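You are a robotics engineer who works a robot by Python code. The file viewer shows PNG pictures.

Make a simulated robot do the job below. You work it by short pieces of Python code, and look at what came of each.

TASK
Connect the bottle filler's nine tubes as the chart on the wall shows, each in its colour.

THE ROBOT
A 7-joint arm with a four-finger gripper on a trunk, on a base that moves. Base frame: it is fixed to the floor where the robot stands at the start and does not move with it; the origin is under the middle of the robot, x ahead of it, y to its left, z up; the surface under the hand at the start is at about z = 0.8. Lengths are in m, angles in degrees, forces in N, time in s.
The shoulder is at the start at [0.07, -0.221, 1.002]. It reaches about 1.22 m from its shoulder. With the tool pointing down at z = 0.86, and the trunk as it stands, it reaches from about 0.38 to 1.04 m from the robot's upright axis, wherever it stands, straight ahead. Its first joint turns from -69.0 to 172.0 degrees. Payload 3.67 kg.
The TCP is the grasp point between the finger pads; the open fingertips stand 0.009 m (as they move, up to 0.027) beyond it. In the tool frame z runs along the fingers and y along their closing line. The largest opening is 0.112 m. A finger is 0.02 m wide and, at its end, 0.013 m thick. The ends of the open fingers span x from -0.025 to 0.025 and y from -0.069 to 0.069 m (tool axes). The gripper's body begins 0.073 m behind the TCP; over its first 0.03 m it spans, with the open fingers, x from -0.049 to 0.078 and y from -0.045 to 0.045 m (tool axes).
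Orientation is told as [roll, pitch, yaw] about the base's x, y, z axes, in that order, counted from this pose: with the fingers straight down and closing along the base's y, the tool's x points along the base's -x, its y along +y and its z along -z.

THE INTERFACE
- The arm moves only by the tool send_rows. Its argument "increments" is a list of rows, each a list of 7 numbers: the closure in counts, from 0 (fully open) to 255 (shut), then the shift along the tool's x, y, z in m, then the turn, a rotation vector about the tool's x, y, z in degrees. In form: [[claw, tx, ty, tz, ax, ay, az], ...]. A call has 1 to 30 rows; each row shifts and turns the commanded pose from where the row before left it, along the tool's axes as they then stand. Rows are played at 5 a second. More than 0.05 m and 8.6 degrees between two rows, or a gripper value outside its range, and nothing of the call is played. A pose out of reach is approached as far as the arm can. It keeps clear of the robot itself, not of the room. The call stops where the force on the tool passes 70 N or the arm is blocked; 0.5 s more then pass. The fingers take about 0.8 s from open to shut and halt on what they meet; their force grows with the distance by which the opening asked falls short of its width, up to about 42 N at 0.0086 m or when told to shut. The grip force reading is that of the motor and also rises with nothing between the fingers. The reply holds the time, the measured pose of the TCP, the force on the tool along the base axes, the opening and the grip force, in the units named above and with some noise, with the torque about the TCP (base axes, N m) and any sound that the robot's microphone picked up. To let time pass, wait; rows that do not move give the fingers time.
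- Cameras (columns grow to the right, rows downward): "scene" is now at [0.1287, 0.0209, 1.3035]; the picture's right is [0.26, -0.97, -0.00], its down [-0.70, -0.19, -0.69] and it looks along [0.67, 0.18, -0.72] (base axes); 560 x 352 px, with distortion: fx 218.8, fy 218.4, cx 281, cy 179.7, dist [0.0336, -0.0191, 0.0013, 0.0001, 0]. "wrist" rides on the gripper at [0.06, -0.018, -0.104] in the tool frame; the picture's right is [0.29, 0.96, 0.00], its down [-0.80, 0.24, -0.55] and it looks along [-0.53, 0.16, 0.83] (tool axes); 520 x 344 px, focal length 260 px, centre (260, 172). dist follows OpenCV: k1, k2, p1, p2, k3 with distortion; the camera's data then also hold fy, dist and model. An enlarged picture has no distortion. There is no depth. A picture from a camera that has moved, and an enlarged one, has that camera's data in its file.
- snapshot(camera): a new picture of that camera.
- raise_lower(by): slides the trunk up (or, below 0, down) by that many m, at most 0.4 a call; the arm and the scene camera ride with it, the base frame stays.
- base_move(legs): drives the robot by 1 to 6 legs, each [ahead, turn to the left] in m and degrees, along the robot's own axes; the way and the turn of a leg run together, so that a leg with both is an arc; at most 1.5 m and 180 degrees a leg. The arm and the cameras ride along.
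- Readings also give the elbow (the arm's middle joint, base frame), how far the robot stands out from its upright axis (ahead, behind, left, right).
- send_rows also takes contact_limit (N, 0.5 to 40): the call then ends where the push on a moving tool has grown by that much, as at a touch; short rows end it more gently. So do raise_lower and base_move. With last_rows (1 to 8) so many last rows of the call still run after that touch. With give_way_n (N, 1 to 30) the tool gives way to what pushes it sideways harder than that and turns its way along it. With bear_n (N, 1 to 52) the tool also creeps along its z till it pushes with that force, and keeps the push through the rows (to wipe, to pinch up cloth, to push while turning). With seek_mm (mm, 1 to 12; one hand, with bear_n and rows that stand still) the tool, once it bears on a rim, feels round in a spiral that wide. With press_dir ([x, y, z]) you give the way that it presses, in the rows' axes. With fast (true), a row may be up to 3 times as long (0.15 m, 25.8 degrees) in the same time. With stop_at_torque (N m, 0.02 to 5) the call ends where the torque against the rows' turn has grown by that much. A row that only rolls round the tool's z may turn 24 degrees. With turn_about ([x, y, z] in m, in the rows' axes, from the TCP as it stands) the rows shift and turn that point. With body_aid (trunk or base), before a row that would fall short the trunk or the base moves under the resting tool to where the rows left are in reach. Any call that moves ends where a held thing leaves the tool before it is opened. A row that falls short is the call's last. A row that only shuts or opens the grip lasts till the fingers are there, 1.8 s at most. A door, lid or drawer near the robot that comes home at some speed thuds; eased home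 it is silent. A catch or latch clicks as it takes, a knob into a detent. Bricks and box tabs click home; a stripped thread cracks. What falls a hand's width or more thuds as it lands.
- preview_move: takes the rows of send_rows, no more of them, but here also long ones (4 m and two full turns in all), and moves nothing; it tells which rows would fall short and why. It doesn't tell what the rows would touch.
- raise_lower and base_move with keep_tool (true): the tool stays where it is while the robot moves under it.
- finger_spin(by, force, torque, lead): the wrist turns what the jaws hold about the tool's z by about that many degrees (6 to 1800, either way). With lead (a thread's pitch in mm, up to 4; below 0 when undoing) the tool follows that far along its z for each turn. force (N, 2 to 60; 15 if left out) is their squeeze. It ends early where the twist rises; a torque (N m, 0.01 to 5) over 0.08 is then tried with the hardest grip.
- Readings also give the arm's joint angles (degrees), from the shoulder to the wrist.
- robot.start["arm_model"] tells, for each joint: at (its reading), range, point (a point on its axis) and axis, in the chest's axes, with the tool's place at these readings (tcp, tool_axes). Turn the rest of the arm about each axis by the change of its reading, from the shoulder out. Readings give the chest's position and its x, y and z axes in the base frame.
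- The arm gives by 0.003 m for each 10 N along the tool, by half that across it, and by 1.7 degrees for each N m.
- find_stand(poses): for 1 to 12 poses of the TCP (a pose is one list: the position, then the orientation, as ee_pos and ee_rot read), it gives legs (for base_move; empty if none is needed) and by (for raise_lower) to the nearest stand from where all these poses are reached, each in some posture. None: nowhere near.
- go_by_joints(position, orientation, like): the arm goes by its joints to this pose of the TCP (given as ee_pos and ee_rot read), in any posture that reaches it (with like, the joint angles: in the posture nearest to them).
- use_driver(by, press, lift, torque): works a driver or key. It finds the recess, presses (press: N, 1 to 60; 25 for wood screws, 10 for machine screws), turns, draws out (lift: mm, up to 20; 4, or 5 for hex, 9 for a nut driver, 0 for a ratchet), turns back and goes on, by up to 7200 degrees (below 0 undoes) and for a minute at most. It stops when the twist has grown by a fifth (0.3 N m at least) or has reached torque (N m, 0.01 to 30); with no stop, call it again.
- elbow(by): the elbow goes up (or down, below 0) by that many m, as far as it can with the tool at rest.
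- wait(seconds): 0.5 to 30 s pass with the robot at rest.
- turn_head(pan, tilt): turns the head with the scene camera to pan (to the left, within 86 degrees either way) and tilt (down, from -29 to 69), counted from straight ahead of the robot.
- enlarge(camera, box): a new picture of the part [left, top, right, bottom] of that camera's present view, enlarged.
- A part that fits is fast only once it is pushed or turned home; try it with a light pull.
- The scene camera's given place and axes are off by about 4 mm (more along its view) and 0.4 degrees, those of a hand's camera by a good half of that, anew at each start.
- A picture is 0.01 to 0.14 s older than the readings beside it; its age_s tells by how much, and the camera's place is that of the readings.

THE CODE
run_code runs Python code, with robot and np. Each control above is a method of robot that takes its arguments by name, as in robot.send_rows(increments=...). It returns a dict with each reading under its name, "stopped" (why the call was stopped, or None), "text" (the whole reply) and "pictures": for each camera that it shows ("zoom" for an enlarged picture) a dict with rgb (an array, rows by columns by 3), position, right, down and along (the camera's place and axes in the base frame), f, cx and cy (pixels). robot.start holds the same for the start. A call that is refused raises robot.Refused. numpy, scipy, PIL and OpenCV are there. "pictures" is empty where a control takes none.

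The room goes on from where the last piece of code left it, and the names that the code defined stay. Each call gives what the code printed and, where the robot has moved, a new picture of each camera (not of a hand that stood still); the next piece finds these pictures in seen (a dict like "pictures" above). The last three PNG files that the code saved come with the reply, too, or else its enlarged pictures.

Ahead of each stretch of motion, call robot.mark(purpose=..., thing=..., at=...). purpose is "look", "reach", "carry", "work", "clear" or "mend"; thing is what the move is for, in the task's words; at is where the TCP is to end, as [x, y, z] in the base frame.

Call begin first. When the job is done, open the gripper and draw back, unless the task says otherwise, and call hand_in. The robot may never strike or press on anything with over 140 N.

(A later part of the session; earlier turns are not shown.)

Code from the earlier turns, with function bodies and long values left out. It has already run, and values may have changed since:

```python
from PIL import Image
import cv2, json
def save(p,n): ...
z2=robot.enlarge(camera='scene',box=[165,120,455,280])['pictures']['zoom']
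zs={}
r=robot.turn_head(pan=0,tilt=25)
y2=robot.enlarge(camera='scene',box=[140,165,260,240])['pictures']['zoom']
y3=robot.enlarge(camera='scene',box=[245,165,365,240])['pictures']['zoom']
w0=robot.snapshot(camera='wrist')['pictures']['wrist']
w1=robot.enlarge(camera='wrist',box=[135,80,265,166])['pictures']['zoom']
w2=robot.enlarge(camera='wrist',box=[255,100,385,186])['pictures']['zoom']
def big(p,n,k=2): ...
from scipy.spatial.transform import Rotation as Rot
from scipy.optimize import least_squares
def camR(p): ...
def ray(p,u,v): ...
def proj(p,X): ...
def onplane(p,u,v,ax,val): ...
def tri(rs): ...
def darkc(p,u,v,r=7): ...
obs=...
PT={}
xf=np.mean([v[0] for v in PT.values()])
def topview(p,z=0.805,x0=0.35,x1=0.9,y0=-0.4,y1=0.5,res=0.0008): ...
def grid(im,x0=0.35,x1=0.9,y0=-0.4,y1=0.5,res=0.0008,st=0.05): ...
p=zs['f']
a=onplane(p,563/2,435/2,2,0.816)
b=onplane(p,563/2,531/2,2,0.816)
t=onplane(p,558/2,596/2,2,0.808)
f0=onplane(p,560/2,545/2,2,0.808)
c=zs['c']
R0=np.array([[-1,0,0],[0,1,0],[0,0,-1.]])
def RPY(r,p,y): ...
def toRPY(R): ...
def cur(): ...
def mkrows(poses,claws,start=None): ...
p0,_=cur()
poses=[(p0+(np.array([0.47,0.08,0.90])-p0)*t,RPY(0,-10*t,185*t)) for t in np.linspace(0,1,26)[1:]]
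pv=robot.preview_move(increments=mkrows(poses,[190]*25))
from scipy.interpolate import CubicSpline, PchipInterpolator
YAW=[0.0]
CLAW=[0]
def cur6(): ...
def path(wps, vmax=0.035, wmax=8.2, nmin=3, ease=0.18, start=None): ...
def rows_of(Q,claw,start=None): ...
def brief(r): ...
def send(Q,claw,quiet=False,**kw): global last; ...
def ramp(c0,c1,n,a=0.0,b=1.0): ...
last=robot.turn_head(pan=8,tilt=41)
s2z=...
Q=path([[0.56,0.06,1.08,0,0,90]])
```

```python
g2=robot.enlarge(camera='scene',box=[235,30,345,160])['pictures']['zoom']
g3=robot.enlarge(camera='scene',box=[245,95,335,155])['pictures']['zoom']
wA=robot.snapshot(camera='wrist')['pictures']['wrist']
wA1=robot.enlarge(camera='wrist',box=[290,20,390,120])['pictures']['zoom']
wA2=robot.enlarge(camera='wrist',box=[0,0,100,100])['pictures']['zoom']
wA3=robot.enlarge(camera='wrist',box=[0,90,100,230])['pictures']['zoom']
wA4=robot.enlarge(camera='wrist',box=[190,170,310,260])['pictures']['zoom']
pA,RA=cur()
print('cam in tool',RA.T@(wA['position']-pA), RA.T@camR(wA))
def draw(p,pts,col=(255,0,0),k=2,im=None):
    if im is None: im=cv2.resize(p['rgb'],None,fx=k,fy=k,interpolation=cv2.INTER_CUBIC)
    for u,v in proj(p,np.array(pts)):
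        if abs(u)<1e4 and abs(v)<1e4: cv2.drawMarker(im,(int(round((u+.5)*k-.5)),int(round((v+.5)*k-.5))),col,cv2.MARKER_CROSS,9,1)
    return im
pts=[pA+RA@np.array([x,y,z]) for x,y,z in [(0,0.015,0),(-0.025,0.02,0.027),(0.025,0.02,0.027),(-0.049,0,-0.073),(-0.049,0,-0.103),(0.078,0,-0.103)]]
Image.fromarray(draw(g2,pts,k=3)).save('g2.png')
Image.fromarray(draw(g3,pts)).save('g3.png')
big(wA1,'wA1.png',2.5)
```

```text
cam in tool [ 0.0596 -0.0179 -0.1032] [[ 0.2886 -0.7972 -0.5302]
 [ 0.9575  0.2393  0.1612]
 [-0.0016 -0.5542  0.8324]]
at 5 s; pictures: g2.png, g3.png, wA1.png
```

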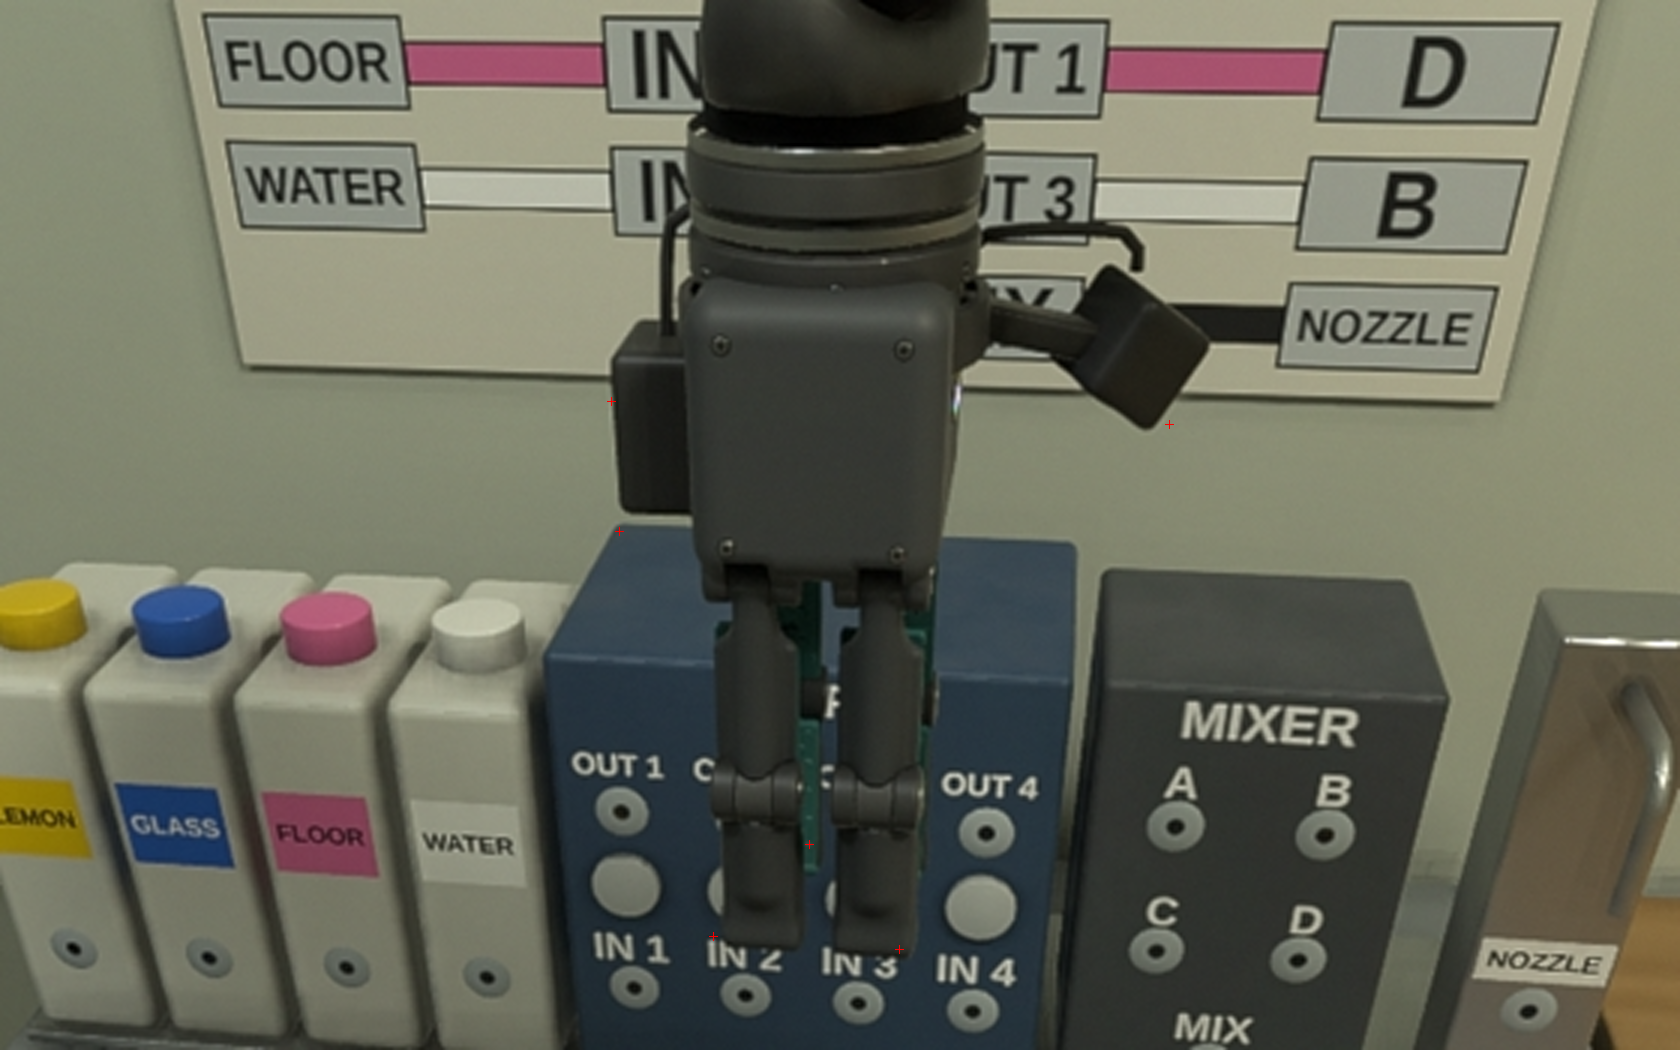

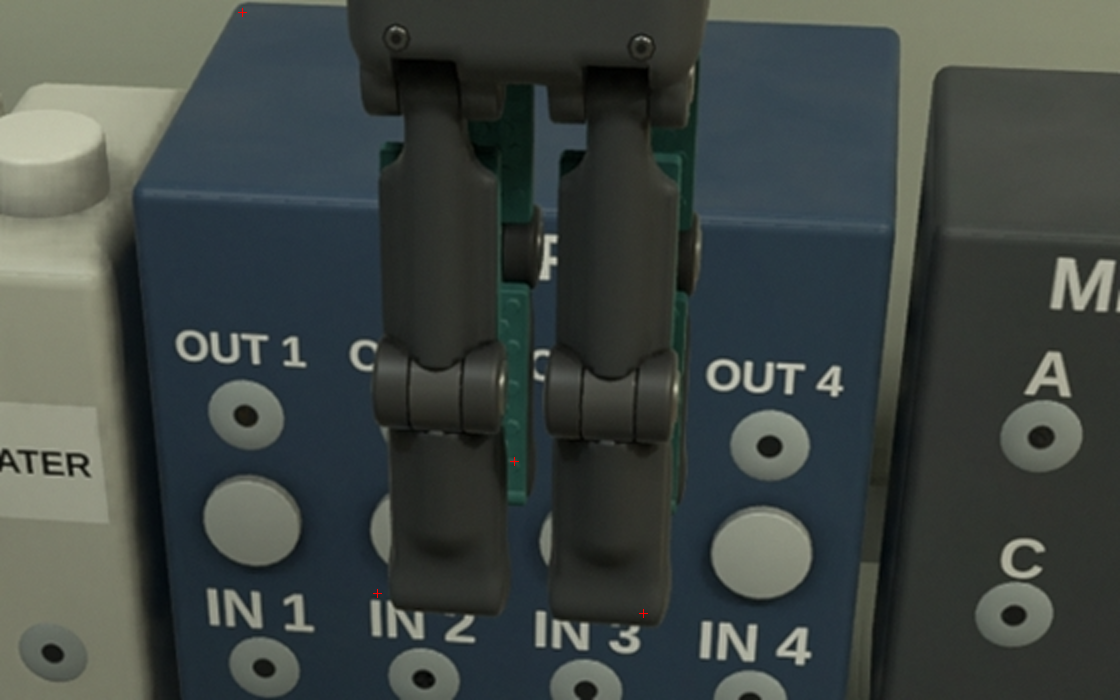

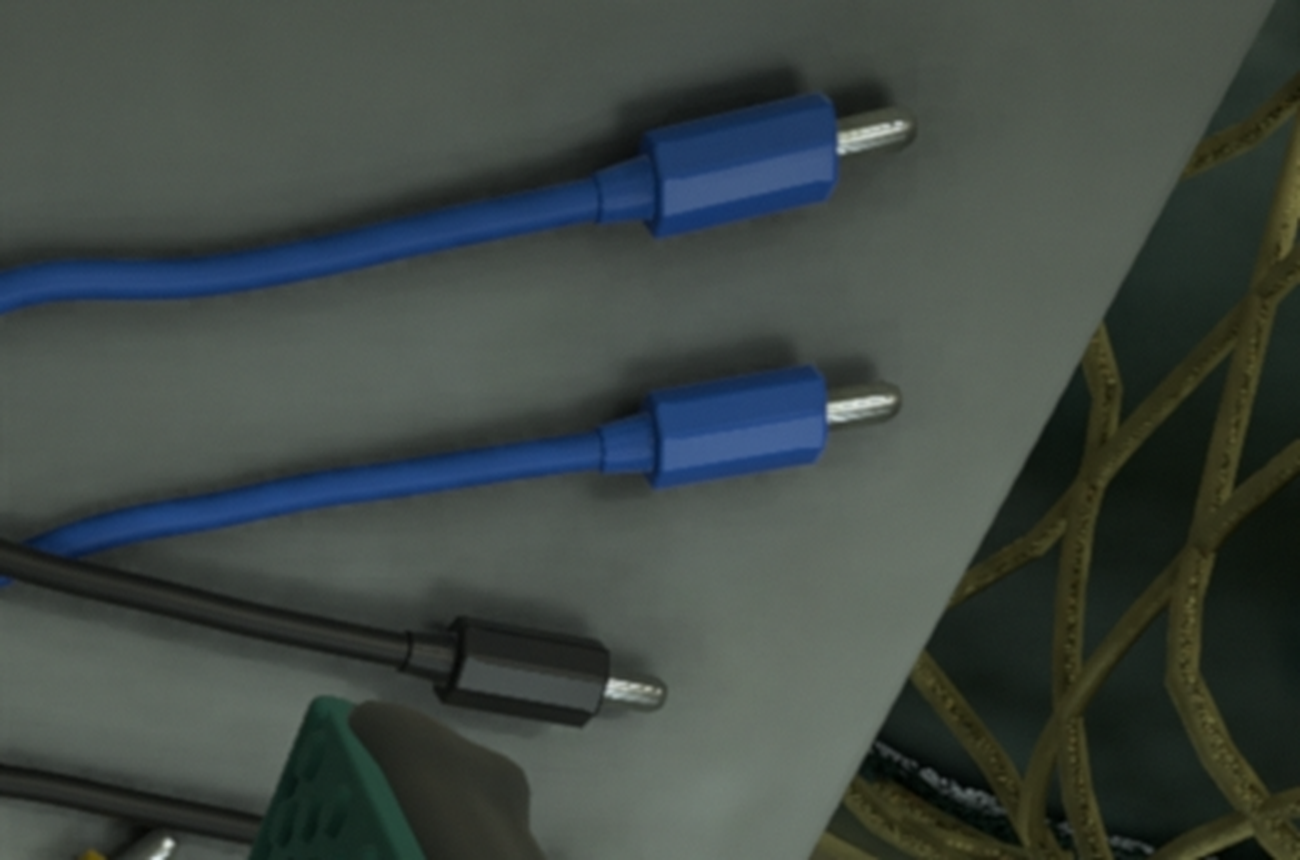

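```python
h1=robot.enlarge(camera='scene',box=[340,235,420,285])['pictures']['zoom']
h2=robot.enlarge(camera='scene',box=[240,220,320,270])['pictures']['zoom']
big(h1['rgb'][60:290,20:540],'h1.png',3)
big(h2['rgb'][60:290,60:520],'h2.png',3)
im=np.hstack([np.pad(x['rgb'],((0,344-x['rgb'].shape[0]),(0,0),(0,0))) for x in (wA2,wA3)])
big(im,'wA23.png',1.5); print(wA2['rgb'].shape,wA3['rgb'].shape)
```

```text
(344, 520, 3) (344, 520, 3)
at 5 s; pictures: h1.png, h2.png, wA23.png
```

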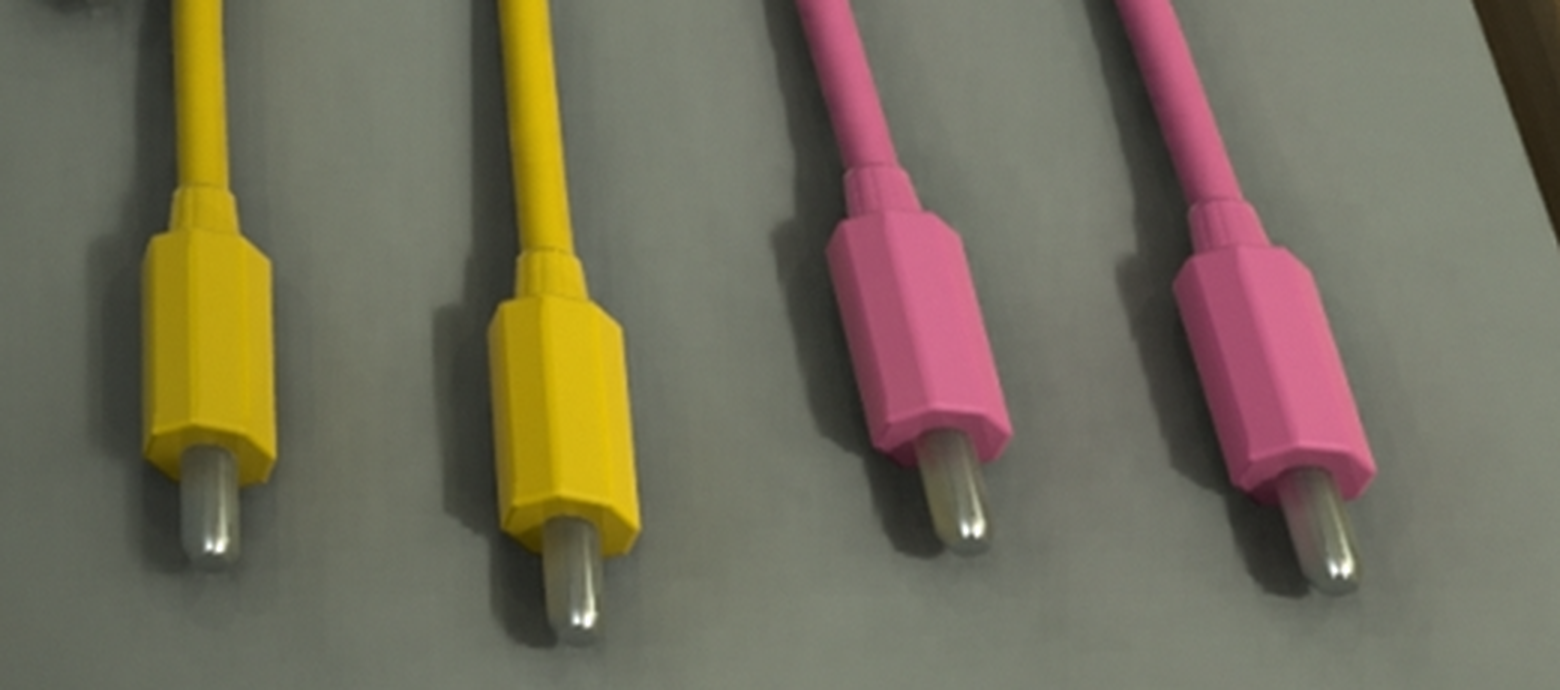

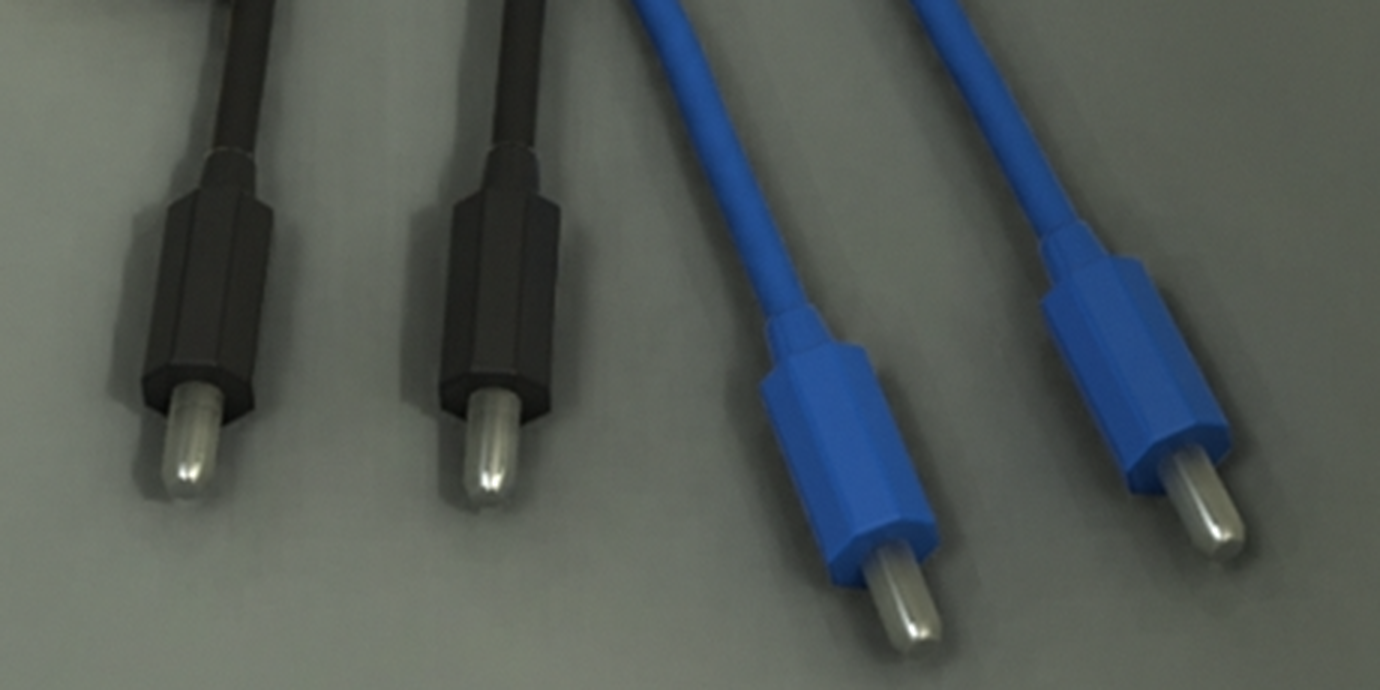

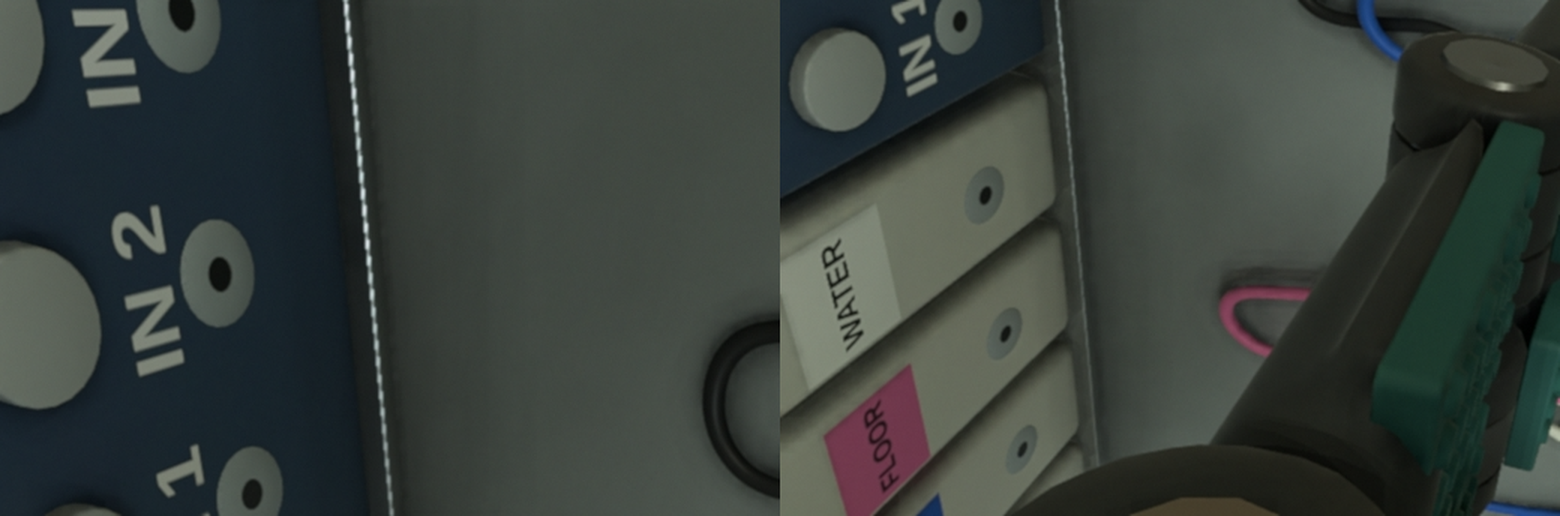

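```python
from scipy.ndimage import map_coordinates, gaussian_filter
CAL={'s':np.zeros(6),'w':np.zeros(6)}
def fix(p,cam,cal=None):
    c=(CAL if cal is None else cal)[cam]; R=camR(p)
    q=dict(p); q['position']=np.array(p['position'])+R@c[:3]
    R2=R@Rot.from_rotvec(c[3:]).as_matrix(); q['right'],q['down'],q['along']=R2[:,0],R2[:,1],R2[:,2]
    return q
OB=[]  # (cam,pic,name,u,v,viewid)
for k,o in obs.items():
    for p,u,v in o: OB.append(('w' if (p is w1 or p is w2) else 's',p,k,u,v,'w0' if (p is w1 or p is w2) else 's1'))
def addob(cam,p,vid,lst,r=7):
    for k,u,v in lst:
        uu,vv=darkc(p,u,v,r); OB.append((cam,p,k,uu,vv,vid))
addob('s',zs['a'],'s0',[('LEMON',193,240),('GLASS',263,250),('FLOOR',336,260),('WATER',411,270)])
addob('s',zs['b'],'s0',[('OUT1',143,160),('OUT2',209,168),('OUT3',277,176),('OUT4',346,184),('IN1',141,260),('IN2',201,268),('IN3',264,277),('IN4',328,286)])
addob('s',zs['c'],'s0',[('A',154,146),('B',231,155),('C',136,210),('D',209,219),('MIX',155,270),('NOZZLE',327,253)])
addob('s',s2z[0],'s2',[('LEMON',175,256),('GLASS',264,262),('FLOOR',355,268),('WATER',448,275)])
addob('s',s2z[1],'s2',[('OUT1',82,166),('OUT2',161,171),('OUT3',241,175),('OUT4',323,180),('IN1',90,282),('IN2',163,287),('IN3',238,292),('IN4',314,298)])
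addob('s',s2z[2],'s2',[('A',74,176),('B',173,182),('C',62,258),('D',155,264),('MIX',95,333),('NOZZLE',308,298)])
addob('w',wA2,'wA',[('IN2',146,183),('IN1',168,329)],r=14)
addob('w',wA3,'wA',[('WATER',137,130),('FLOOR',150,222),('GLASS',161,299)],r=9)
def BA(verbose=True):
    names=sorted({o[2] for o in OB}); vids=sorted({o[5] for o in OB})
    ni={n:i for i,n in enumerate(names)}; vi={n:i for i,n in enumerate(vids)}
    Rs=[camR(o[1]) for o in OB]
    def res(x):
        cal={'s':x[:6],'w':x[6:12]}; X=x[12:12+3*len(names)].reshape(-1,3); V=x[12+3*len(names):].reshape(-1,6)
        Rc={c:Rot.from_rotvec(cal[c][3:]).as_matrix() for c in cal}; RV=Rot.from_rotvec(V[:,3:]).as_matrix()
        out=[]
        for (cam,p,k,u,v,vid),R in zip(OB,Rs):
            j=vi[vid]; c=(X[ni[k]]-p['position']-R@cal[cam][:3]-V[j,:3])@(R@Rc[cam]@RV[j])
            out+=[(c[0]/c[2]*p['f']+p['cx']-u)/(0.3+p['f']*0.0001),(c[1]/c[2]*p['f']+p['cy']-v)/(0.3+p['f']*0.0001)]
        out+=list(x[:3]/0.004)+list(x[3:6]/0.007)+list(x[6:9]/0.0025)+list(x[9:12]/0.004)
        out+=list((V[:,:3]/0.0003).ravel())+list((V[:,3:]/0.0005).ravel())
        return np.array(out)
    x0=np.r_[CAL['s'],CAL['w'],np.array([PT[n] for n in names]).ravel(),np.zeros(6*len(vids))]
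    sol=least_squares(res,x0,loss='soft_l1',x_scale=0.001)
    x=sol.x; CAL['s']=x[:6];CAL['w']=x[6:12]
    sd=np.sqrt(np.diag(np.linalg.inv(sol.jac.T@sol.jac)))
    for n in names: PT[n]=x[12+3*ni[n]:15+3*ni[n]].copy()
    if verbose:
        print('scene',x[:3]*1e3,np.degrees(x[3:6]),'\nwrist',x[6:9]*1e3,np.degrees(x[9:12]),'sd',sd[6:9]*1e3,np.degrees(sd[9:12]))
        rr=res(x)[:2*len(OB)].reshape(-1,2)
        for v_ in vids: print(v_,'rms',np.sqrt(np.mean(rr[[o[5]==v_ for o in OB]]**2)).round(2),x[12+3*len(names)+6*vi[v_]:][:6]*1e3)
        for n in names: print(n,PT[n],(sd[12+3*ni[n]:15+3*ni[n]]*1e3).round(1))
BA()
```

```text
scene [-1.0604  1.7915 -6.5475] [ 0.1379 -0.4351  0.46  ] 
wrist [1.3111 0.7698 0.5035] [-0.0369  0.0234 -0.    ] sd [0.8752 1.5662 1.929 ] [0.1406 0.1225 0.1941]
s0 rms 0.14 [-0.009  -0.0216  0.0629  0.0924  0.0853  0.0087]
s1 rms 0.09 [-0.0173  0.0264 -0.0619 -0.1276 -0.029  -0.0217]
s2 rms 0.15 [ 0.0326  0.0026 -0.0009  0.0446 -0.0825  0.0399]
w0 rms 0.08 [ 0.014  -0.0006  0.0233 -0.0261 -0.0405 -0.0011]
wA rms 0.09 [-0.0202 -0.0067 -0.0234  0.0161  0.0469  0.001 ]
A [ 0.8022 -0.0583  0.9525] [1.1 1.  2.8]
B [ 0.8021 -0.1182  0.9526] [1.2 0.9 2.8]
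C [ 0.8021 -0.0583  0.8927] [1.1 0.9 3. ]
D [ 0.8021 -0.1182  0.8926] [1.3 0.9 3. ]
FLOOR [0.8024 0.3121 0.8546] [1.7 1.7 3.4]
GLASS [0.8025 0.3801 0.8545] [2.  1.9 3.4]
IN1 [0.8023 0.1744 0.8547] [1.2 1.3 3.3]
IN2 [0.8023 0.1224 0.8546] [1.1 1.2 3.3]
IN3 [0.8022 0.0705 0.8547] [1.1 1.1 3.2]
IN4 [0.8021 0.0185 0.8547] [1.1 1.  3.2]
LEMON [0.8015 0.4473 0.8552] [9.7 6.4 7.4]
MIX [ 0.802  -0.0882  0.8349] [1.3 0.9 3.3]
NOZZLE [ 0.8019 -0.218   0.8748] [8.5 2.9 6.3]
OUT1 [0.8025 0.1744 0.9444] [1.2 1.3 2.9]
OUT2 [0.8024 0.1224 0.9444] [1.1 1.2 2.9]
OUT3 [0.8024 0.0705 0.9444] [1.  1.1 2.9]
OUT4 [0.8023 0.0186 0.9445] [1.  1.1 2.9]
WATER [0.8024 0.2443 0.8547] [1.4 1.5 3.3]
at 5 s; pictures: none, as the robot has not moved
```

```python
from scipy.optimize import minimize
from scipy.spatial import ConvexHull
DIM=dict(D=0.016,L=0.026,r=0.003,l=0.0135)
def axes_of(yaw,pitch=0,roll=0):
    return Rot.from_euler('xyz',[roll,-pitch,yaw],degrees=True).as_matrix()  # x = pin direction, pitch>0 pin up
def model_pts(P,A,dim=None):
    d=dim or DIM
    an=np.radians(22.5+45*np.arange(8)); Rr=d['D']/2/np.cos(np.radians(22.5))
    ring=np.stack([0*an,Rr*np.cos(an),Rr*np.sin(an)],1)
    body=np.vstack([ring-[0.0005,0,0],ring-[d['L']-0.0005,0,0]])
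    an=np.radians(np.arange(0,360,20)); pin=[]
    for x,rr in [(0,1)]+[(d['l']-d['r']+d['r']*np.sin(t),np.cos(t)) for t in np.radians([0,20,40,60,80])]:
        pin.append(np.stack([0*an+x,d['r']*rr*np.cos(an),d['r']*rr*np.sin(an)],1))
    return P+body@A.T,P+np.vstack(pin)@A.T
def hull_samples(uv,n):
    h=cv2.convexHull(uv.astype(np.float32),clockwise=False)[:,0].astype(float)
    e=np.roll(h,-1,0)-h; L=np.linalg.norm(e,axis=1)+1e-9; S=np.r_[0,np.cumsum(L)]
    # start from the topmost-left vertex is arbitrary; dense sampling makes it smooth enough
    t=(np.arange(n)+.5)/n*S[-1]; i=np.clip(np.searchsorted(S,t)-1,0,len(h)-1)
    pts=h[i]+e[i]*((t-S[i])/L[i])[:,None]; nr=np.stack([e[i,1],-e[i,0]],1)/L[i][:,None]
    return pts,nr,h
class Pic:
    def __init__(s,p,cam):
        s.p=fix(p,cam); s.R=camR(s.p); s.o=s.p['position']; s.f=p['f']; s.c=np.array([p['cx'],p['cy']]); s.rgb=p['rgb']; s.G={}; s.mask=None
    def proj(s,X):
        c=(np.atleast_2d(X)-s.o)@s.R; return c[:,:2]/c[:,2:]*s.f+s.c
    def grad(s,sig):
        if sig not in s.G:
            im=cv2.GaussianBlur(np.log(s.rgb.astype(np.float32)+12),(0,0),sig)
            m=im.mean(2,keepdims=True); im=np.concatenate([m*1.0,(im-m)*1.5],2)
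            s.G[sig]=(np.gradient(im,axis=1).astype(np.float32),np.gradient(im,axis=0).astype(np.float32))
        return s.G[sig]
    def edge(s,pts,nr,sig):
        gx,gy=s.grad(sig); H,W=gx.shape[:2]
        x=np.clip(pts[:,0],0,W-1.001);y=np.clip(pts[:,1],0,H-1.001); x0=x.astype(int);y0=y.astype(int);fx=(x-x0)[:,None];fy=(y-y0)[:,None]
        bi=lambda g:g[y0,x0]*(1-fx)*(1-fy)+g[y0,x0+1]*fx*(1-fy)+g[y0+1,x0]*(1-fx)*fy+g[y0+1,x0+1]*fx*fy
        v=np.linalg.norm(bi(gx)*nr[:,:1]+bi(gy)*nr[:,1:],axis=1)
        v=v*((x==pts[:,0])&(y==pts[:,1]))
        if s.mask is not None: v=v*s.mask[y0,x0]
        return np.sqrt(v*sig+0.003)
    def score(s,P,A,sig,dim=None):
        b,pn=model_pts(P,A,dim); ub,up=s.proj(b),s.proj(pn)
        pb,nb,hb=hull_samples(ub,160); pp,npn,hp=hull_samples(up,80)
        return s.edge(pb,nb,sig).mean()+0.45*s.edge(pp,npn,sig).mean()
    def show(s,items,k=2,im=None,col=(255,0,0)):
        if im is None: im=cv2.resize(s.rgb,None,fx=k,fy=k,interpolation=cv2.INTER_CUBIC)
        for P,A in items:
            for X in model_pts(P,A):
                h=cv2.convexHull(s.proj(X).astype(np.float32))[:,0]
                cv2.polylines(im,[np.round(((h+.5)*k-.5)*16).astype(np.int32)],True,col,1,cv2.LINE_AA,4)
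        return im
def fitc(pics,x0,free=(0,1,3),sigs=(4,2,1.2),fitdim=False):
    # x = front-face centre xyz, yaw, pitch, roll
    x=np.array(list(x0)+[0]*(6-len(x0))+[DIM[k] for k in 'DLrl'],float); sc=np.array([.001,.001,.001,3,3,8,.0005,.001,.0003,.001]); fr=list(free)+([6,7,8,9] if fitdim else [])
    for sig in sigs:
        def f(d):
            y=x.copy(); y[fr]+=d*sc[fr]; A=axes_of(*y[3:6]); dim=dict(zip('DLrl',y[6:]))
            return -sum(p.score(y[:3],A,sig,dim) for p in pics)
        n=len(fr); sol=minimize(f,np.zeros(n),method='Nelder-Mead',options=dict(initial_simplex=np.vstack([np.zeros(n),np.eye(n)*sig/3]),xatol=0.02,fatol=1e-5,maxfev=250*n))
        x[fr]+=sol.x*sc[fr]
    return (x if fitdim else x[:6]),-sol.fun
S_,W_=Pic(h2,'s'),Pic(wA1,'w')
fits=[]
for (su,sv),(wu,wv),yaw in [((60+1222/3,60+545/3),(910/2.5,128/2.5),210),((60+920/3,60+640/3),(897/2.5,400/2.5),207),((60+492/3,60+495/3),(663/2.5,693/2.5),185)]:
    X,e=tri([ray(S_.p,su,sv),ray(W_.p,wu,wv)]); P=X-axes_of(yaw)[:,0]*0.012
    x,sc=fitc([S_,W_],[*P,yaw],free=(0,1,2,3),sigs=(3,2)); x,sc=fitc([S_,W_],x,free=(0,1,2,3),sigs=(1.5,1.2),fitdim=True)
    print(X,np.array(e),x,sc); fits.append(x)
DIM.update(dict(zip('DLrl',np.mean(fits,0)[6:]))); print(DIM)
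it=[(x[:3],axes_of(*x[3:6])) for x in fits]
Image.fromarray(S_.show(it,3)).save('f1.png');Image.fromarray(W_.show(it,3)).save('f2.png')
```

```text
[ 0.4295 -0.0056  0.8081] [0.0001 0.0001] [  0.4406  -0.0004   0.8082 210.7819   0.       0.       0.0136   0.0257   0.0024   0.0114] 1.249450112743141
[0.4121 0.029  0.8088] [0.0001 0.0001] [  0.4229   0.0344   0.8082 206.2198   0.       0.       0.0134   0.0257   0.0032   0.0113] 1.2524714113148745
[0.4252 0.0827 0.8068] [0.0002 0.0002] [  0.4373   0.0848   0.8084 185.5396   0.       0.       0.0134   0.0267   0.0023   0.0122] 1.0623908806993372
{'D': np.float64(0.013470314447889408), 'L': np.float64(0.026005860691553848), 'r': np.float64(0.0026604714434103533), 'l': np.float64(0.01161478642303129)}
at 5 s; pictures: f1.png, f2.png
```

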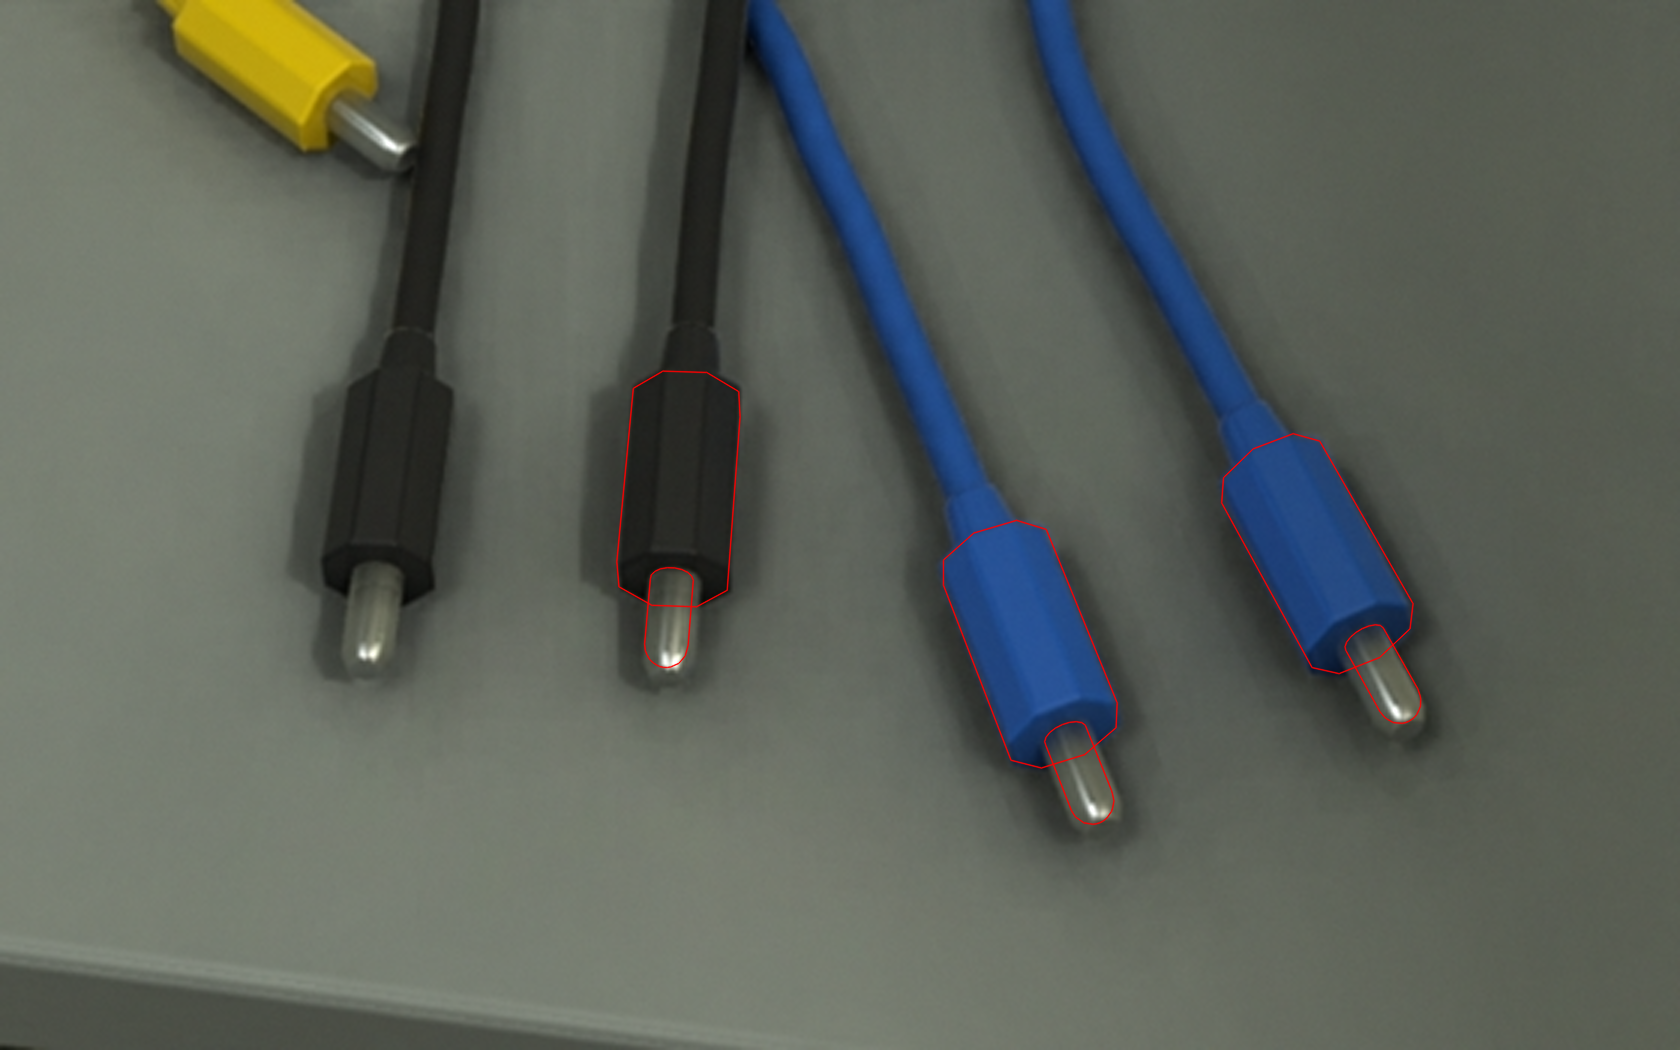

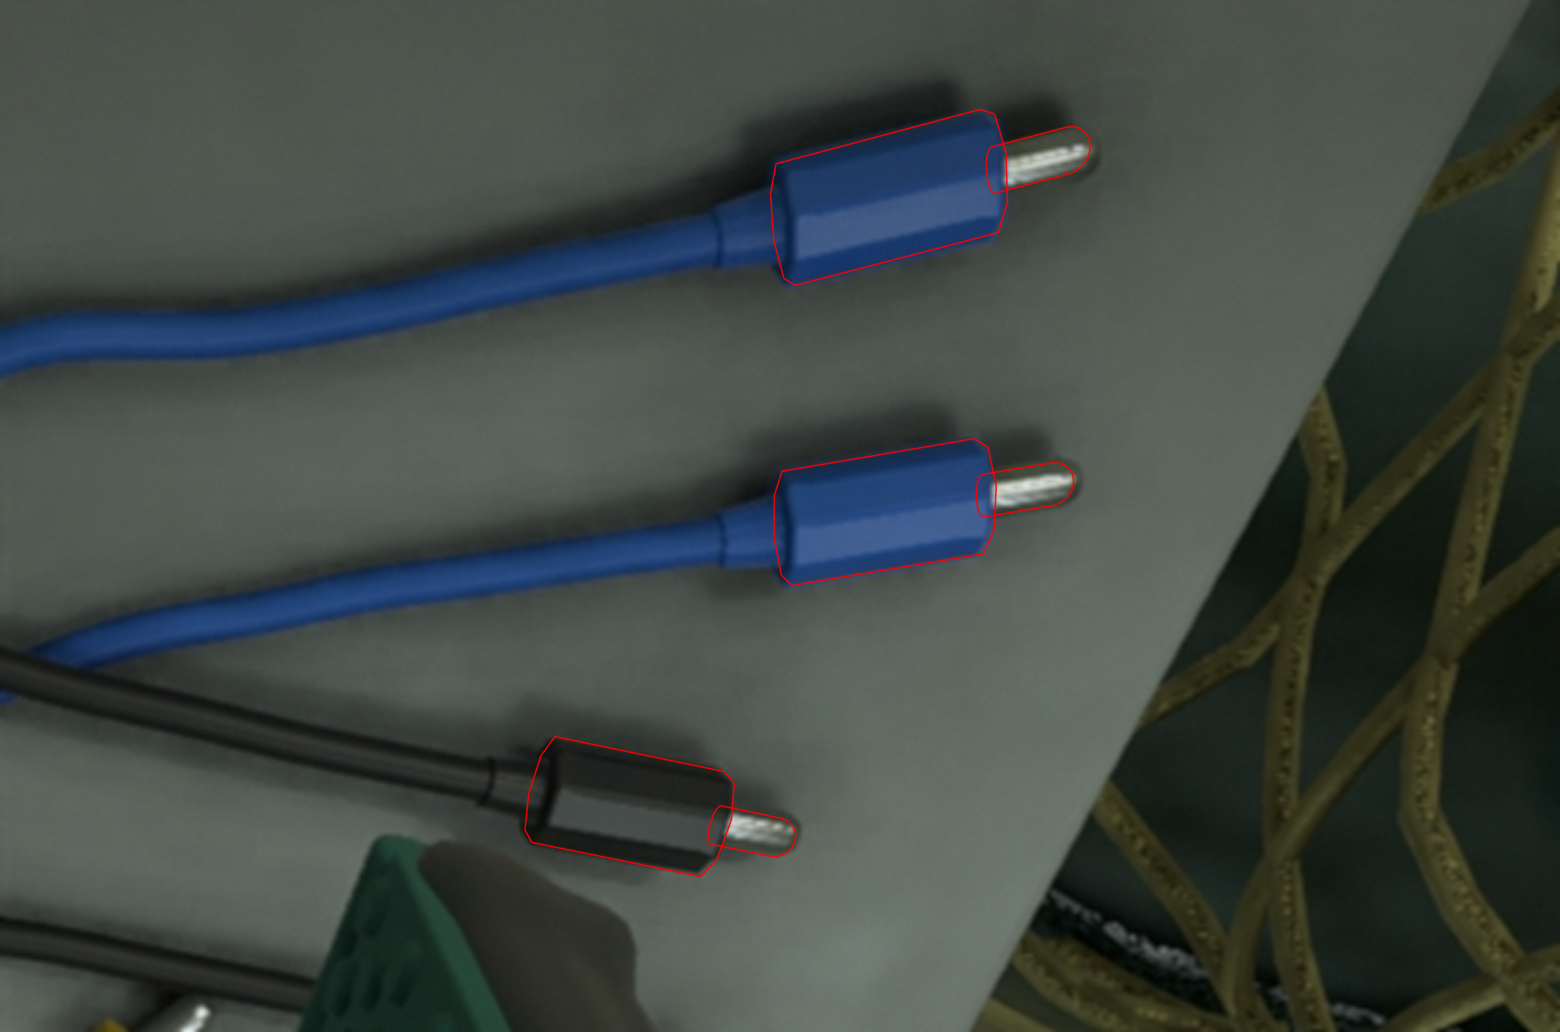

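```python
DIM.update(D=0.0136,L=0.026,r=0.0030,l=0.013)
ZC=0.8083; ZT=ZC-0.0068
def zoom_at(cam,X,size=None,pic=None):
    p=pic or robot.snapshot(camera=cam)['pictures'][cam]
    u,v=proj(fix(p,cam[0]),X)[0]; H,W=p['rgb'].shape[:2]
    w=size or W/6; h=w*H/W
    l=float(np.clip(u-w/2,0,W-w));t=float(np.clip(v-h/2,0,H-h))
    return robot.enlarge(camera=cam,box=[int(l),int(t),int(l+w),int(t+h)])['pictures']['zoom']
def ortho(pics,x0,x1,y0,y1,res,z=None):
    z=ZT+0.004 if z is None else z
    xs=np.arange(x1,x0,-res); ys=np.arange(y1,y0,-res); X,Y=np.meshgrid(xs,ys,indexing='ij')
    out=np.zeros(X.shape+(3,),np.uint8); best=np.zeros(X.shape)
    for p in pics:
        uv=p.proj(np.stack([X.ravel(),Y.ravel(),np.full(X.size,z)],1)).astype(np.float32); u=uv[:,0].reshape(X.shape);v=uv[:,1].reshape(X.shape)
        H,W=p.rgb.shape[:2]; m=np.minimum(np.minimum(u,W-1-u),np.minimum(v,H-1-v))
        im=cv2.remap(p.rgb,u,v,cv2.INTER_CUBIC); s=m>best; out[s]=im[s]; best[s]=m[s]
    return out
def tiles(x0,x1,y0,y1,st=0.13):
    p=robot.snapshot(camera='scene')['pictures']['scene']; out=[]
    nx=int(np.ceil((x1-x0)/st)); ny=int(np.ceil((y1-y0)/(st*1.7)))
    for x in x0+(np.arange(nx)+.5)*(x1-x0)/nx:
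        for y in y0+(np.arange(ny)+.5)*(y1-y0)/ny:
            out.append(Pic(zoom_at('scene',[x,y,ZC],size=120,pic=p),'s'))
    return out
class Top:
    def __init__(s,x0,x1,y0,y1,res=None,pics=None,st=0.05,z=None):
        res=res or max((y1-y0)/1500,(x1-x0)/1000)
        s.b=(x0,x1,y0,y1,res); s.pics=pics or tiles(x0,x1,y0,y1)
        s.im=grid(np.clip(ortho(s.pics,*s.b,z=z)*1.25,0,255).astype(np.uint8),*s.b,st=st)
    def px(s,X):
        X=np.atleast_2d(X); x0,x1,y0,y1,res=s.b; return np.stack([(y1-X[:,1])/res,(x1-X[:,0])/res],1)
    def xy(s,u,v):
        x0,x1,y0,y1,res=s.b; return np.array([x1-v*res,y1-u*res])
    def foot(s,g,w,col=(255,0,0)):
        R=RPY(*g[3:]); 
        for sy in (-1,1):
            for xa,xb in ((-0.025,-0.005),(0.005,0.025)):
                P=np.array([[xa,sy*w/2,0.027],[xb,sy*w/2,0.027],[xb,sy*(w/2+0.013),0.027],[xa,sy*(w/2+0.013),0.027]])@R.T+g[:3]
                cv2.polylines(s.im,[np.round(s.px(P)).astype(np.int32)],True,col,1,cv2.LINE_AA)
    def save(s,n='top.png'): Image.fromarray(s.im).save(n)
def grasp_pose(c,th=7,e=0.0135,clear=0.0003,dyaw=0):
    yaw=c[3]+dyaw; a=axes_of(yaw)[:,0]; t=np.radians(th)
    mid=np.array(c[:3])-axes_of(c[3])[:,0]*0.019
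    p=mid+a*0.019-a*(e+0.025*np.cos(t)+0.027*np.sin(t)); p[2]=ZT+clear+0.027*np.cos(t)+0.025*np.sin(t)
    return np.array([*p,0,-th,yaw])
C={}
C['kB']=fits[2][:6]
x,sc=fitc([S_],[0.432,0.122,ZC,184]); C['kA']=x; print(x,sc)
T=Top(0.39,0.62,-0.02,0.33)
T.foot(grasp_pose(C['kB']),0.022);T.foot(grasp_pose(C['kA']),0.022,(0,255,255));T.save()
# sizes of other colours
H1=Pic(h1,'s')
for u,v,yaw in [(20+210/3,60+460/3,177),(20+570/3,60+530/3,177),(20+945/3,60+440/3,180),(20+1303/3,60+478/3,180)]:
    P=onplane(H1.p,u,v,2,ZC); x,sc=fitc([H1],[*P,yaw],sigs=(3,2)); x,sc=fitc([H1],x,sigs=(1.5,1.2),fitdim=True); print(x,sc)
T.save('top_a.png')
```

```text
[  0.4328   0.1211   0.8083 185.6824   0.       0.    ] 0.5336361162009373
[  0.4165  -0.1155   0.8083 174.5913   0.       0.       0.013    0.0261   0.0032   0.0111] 0.7845421183764856
[  0.4131  -0.1551   0.8083 173.9746   0.       0.       0.0127   0.0262   0.0031   0.011 ] 0.784031192742906
[  0.4299  -0.199    0.8083 180.1105   0.       0.       0.0139   0.026    0.0029   0.0116] 0.5662992516024323
[  0.4306  -0.2388   0.8083 180.326    0.       0.       0.0139   0.0259   0.0029   0.0116] 0.5674040167996713
at 5 s; pictures: top.png, top_a.png
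```

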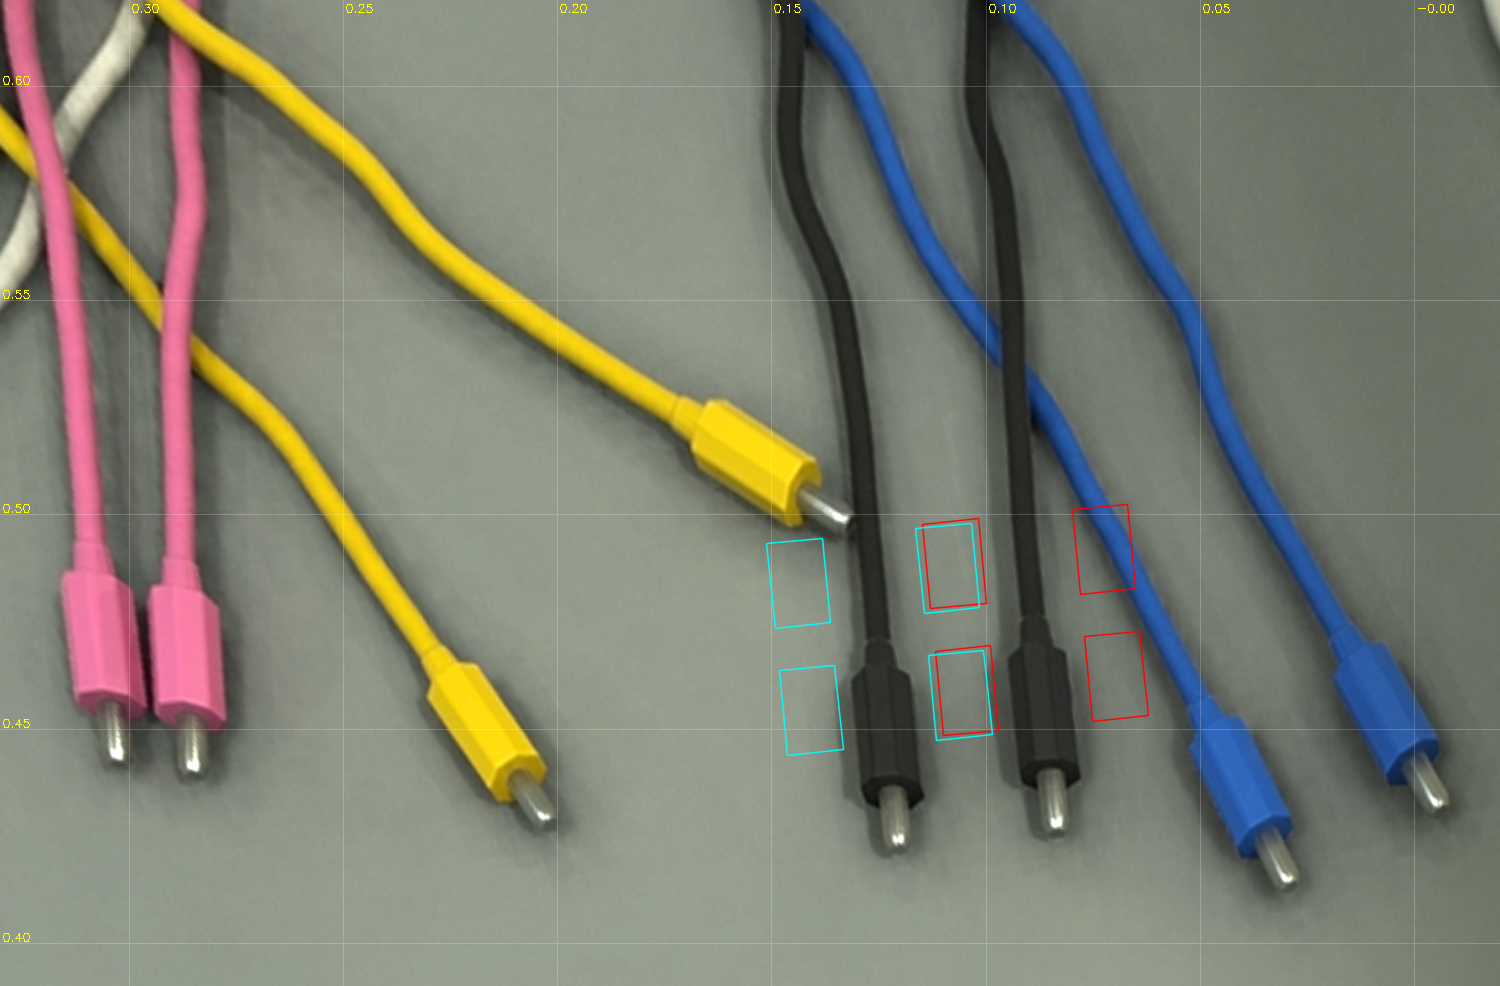

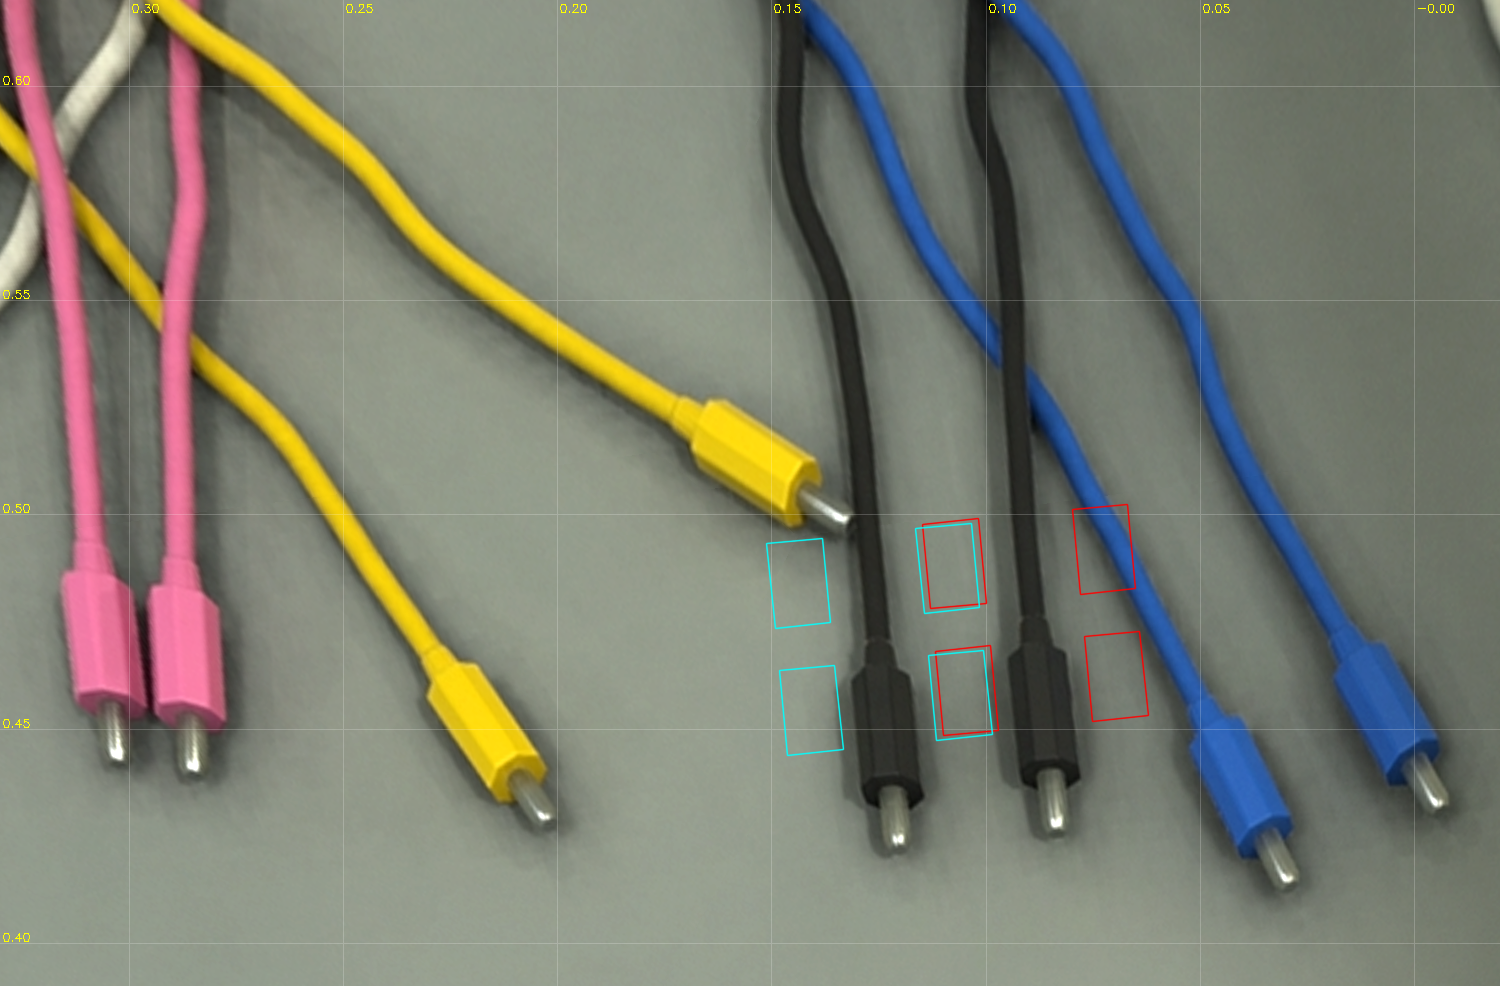

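```python
def cl(w): return int(round(255*(1-w/0.112)))
g=grasp_pose(C['kA']); print(g)
robot.mark(purpose='reach',thing='black tube coupler',at=list(map(float,g[:3])))
a=axes_of(g[5])[:,0]
h=g.copy(); h[:3]+=a*0.005+[0,0,0.03]
Q=path([h]); send(Q,ramp(185,cl(0.024),len(Q)))
wB=robot.snapshot(camera='wrist')['pictures']['wrist']
pB,RB=cur(); print('cam in tool',RB.T@(wB['position']-pB), RB.T@camR(wB))
zB=zoom_at('wrist',C['kA'][:3]+[0.01,0,0],size=130,pic=wB); PB=Pic(zB,'w')
Image.fromarray(PB.show([(C['kA'][:3],axes_of(*C['kA'][3:6]))])).save('f1.png')
it=[(x[:3],axes_of(*x[3:6])) for x in fits]+[(C['kA'][:3],axes_of(*C['kA'][3:6]))]
Image.fromarray(Pic(wB,'w').show(it,3)).save('f2.png')
```

```text
[  0.4742   0.1252   0.8316   0.      -7.     185.6824]
stopped: None | clock=8.5 ee_pos=[0.4686, 0.1251, 0.8631] ee_rot=[-0.1, -7.2, -174.1] contact_force=[0.3, -0.2, 0.0] ft_torque=[0.0, 0.02, 0.02] width=0.0252 finger_force=0.1 joint angles=[121.8, 14.6, 70.6, 121.0, -59.4, -66.7, -92.6]
  > joints allow a turn about the tool's z of: [220.0, -90.0]
cam in tool [ 0.0614 -0.018  -0.1042] [[ 0.2856 -0.7985 -0.5299]
 [ 0.9584  0.2367  0.1598]
 [-0.0022 -0.5535  0.8328]]
at 9 s; pictures: scene, wrist, f1.png, f2.png
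```

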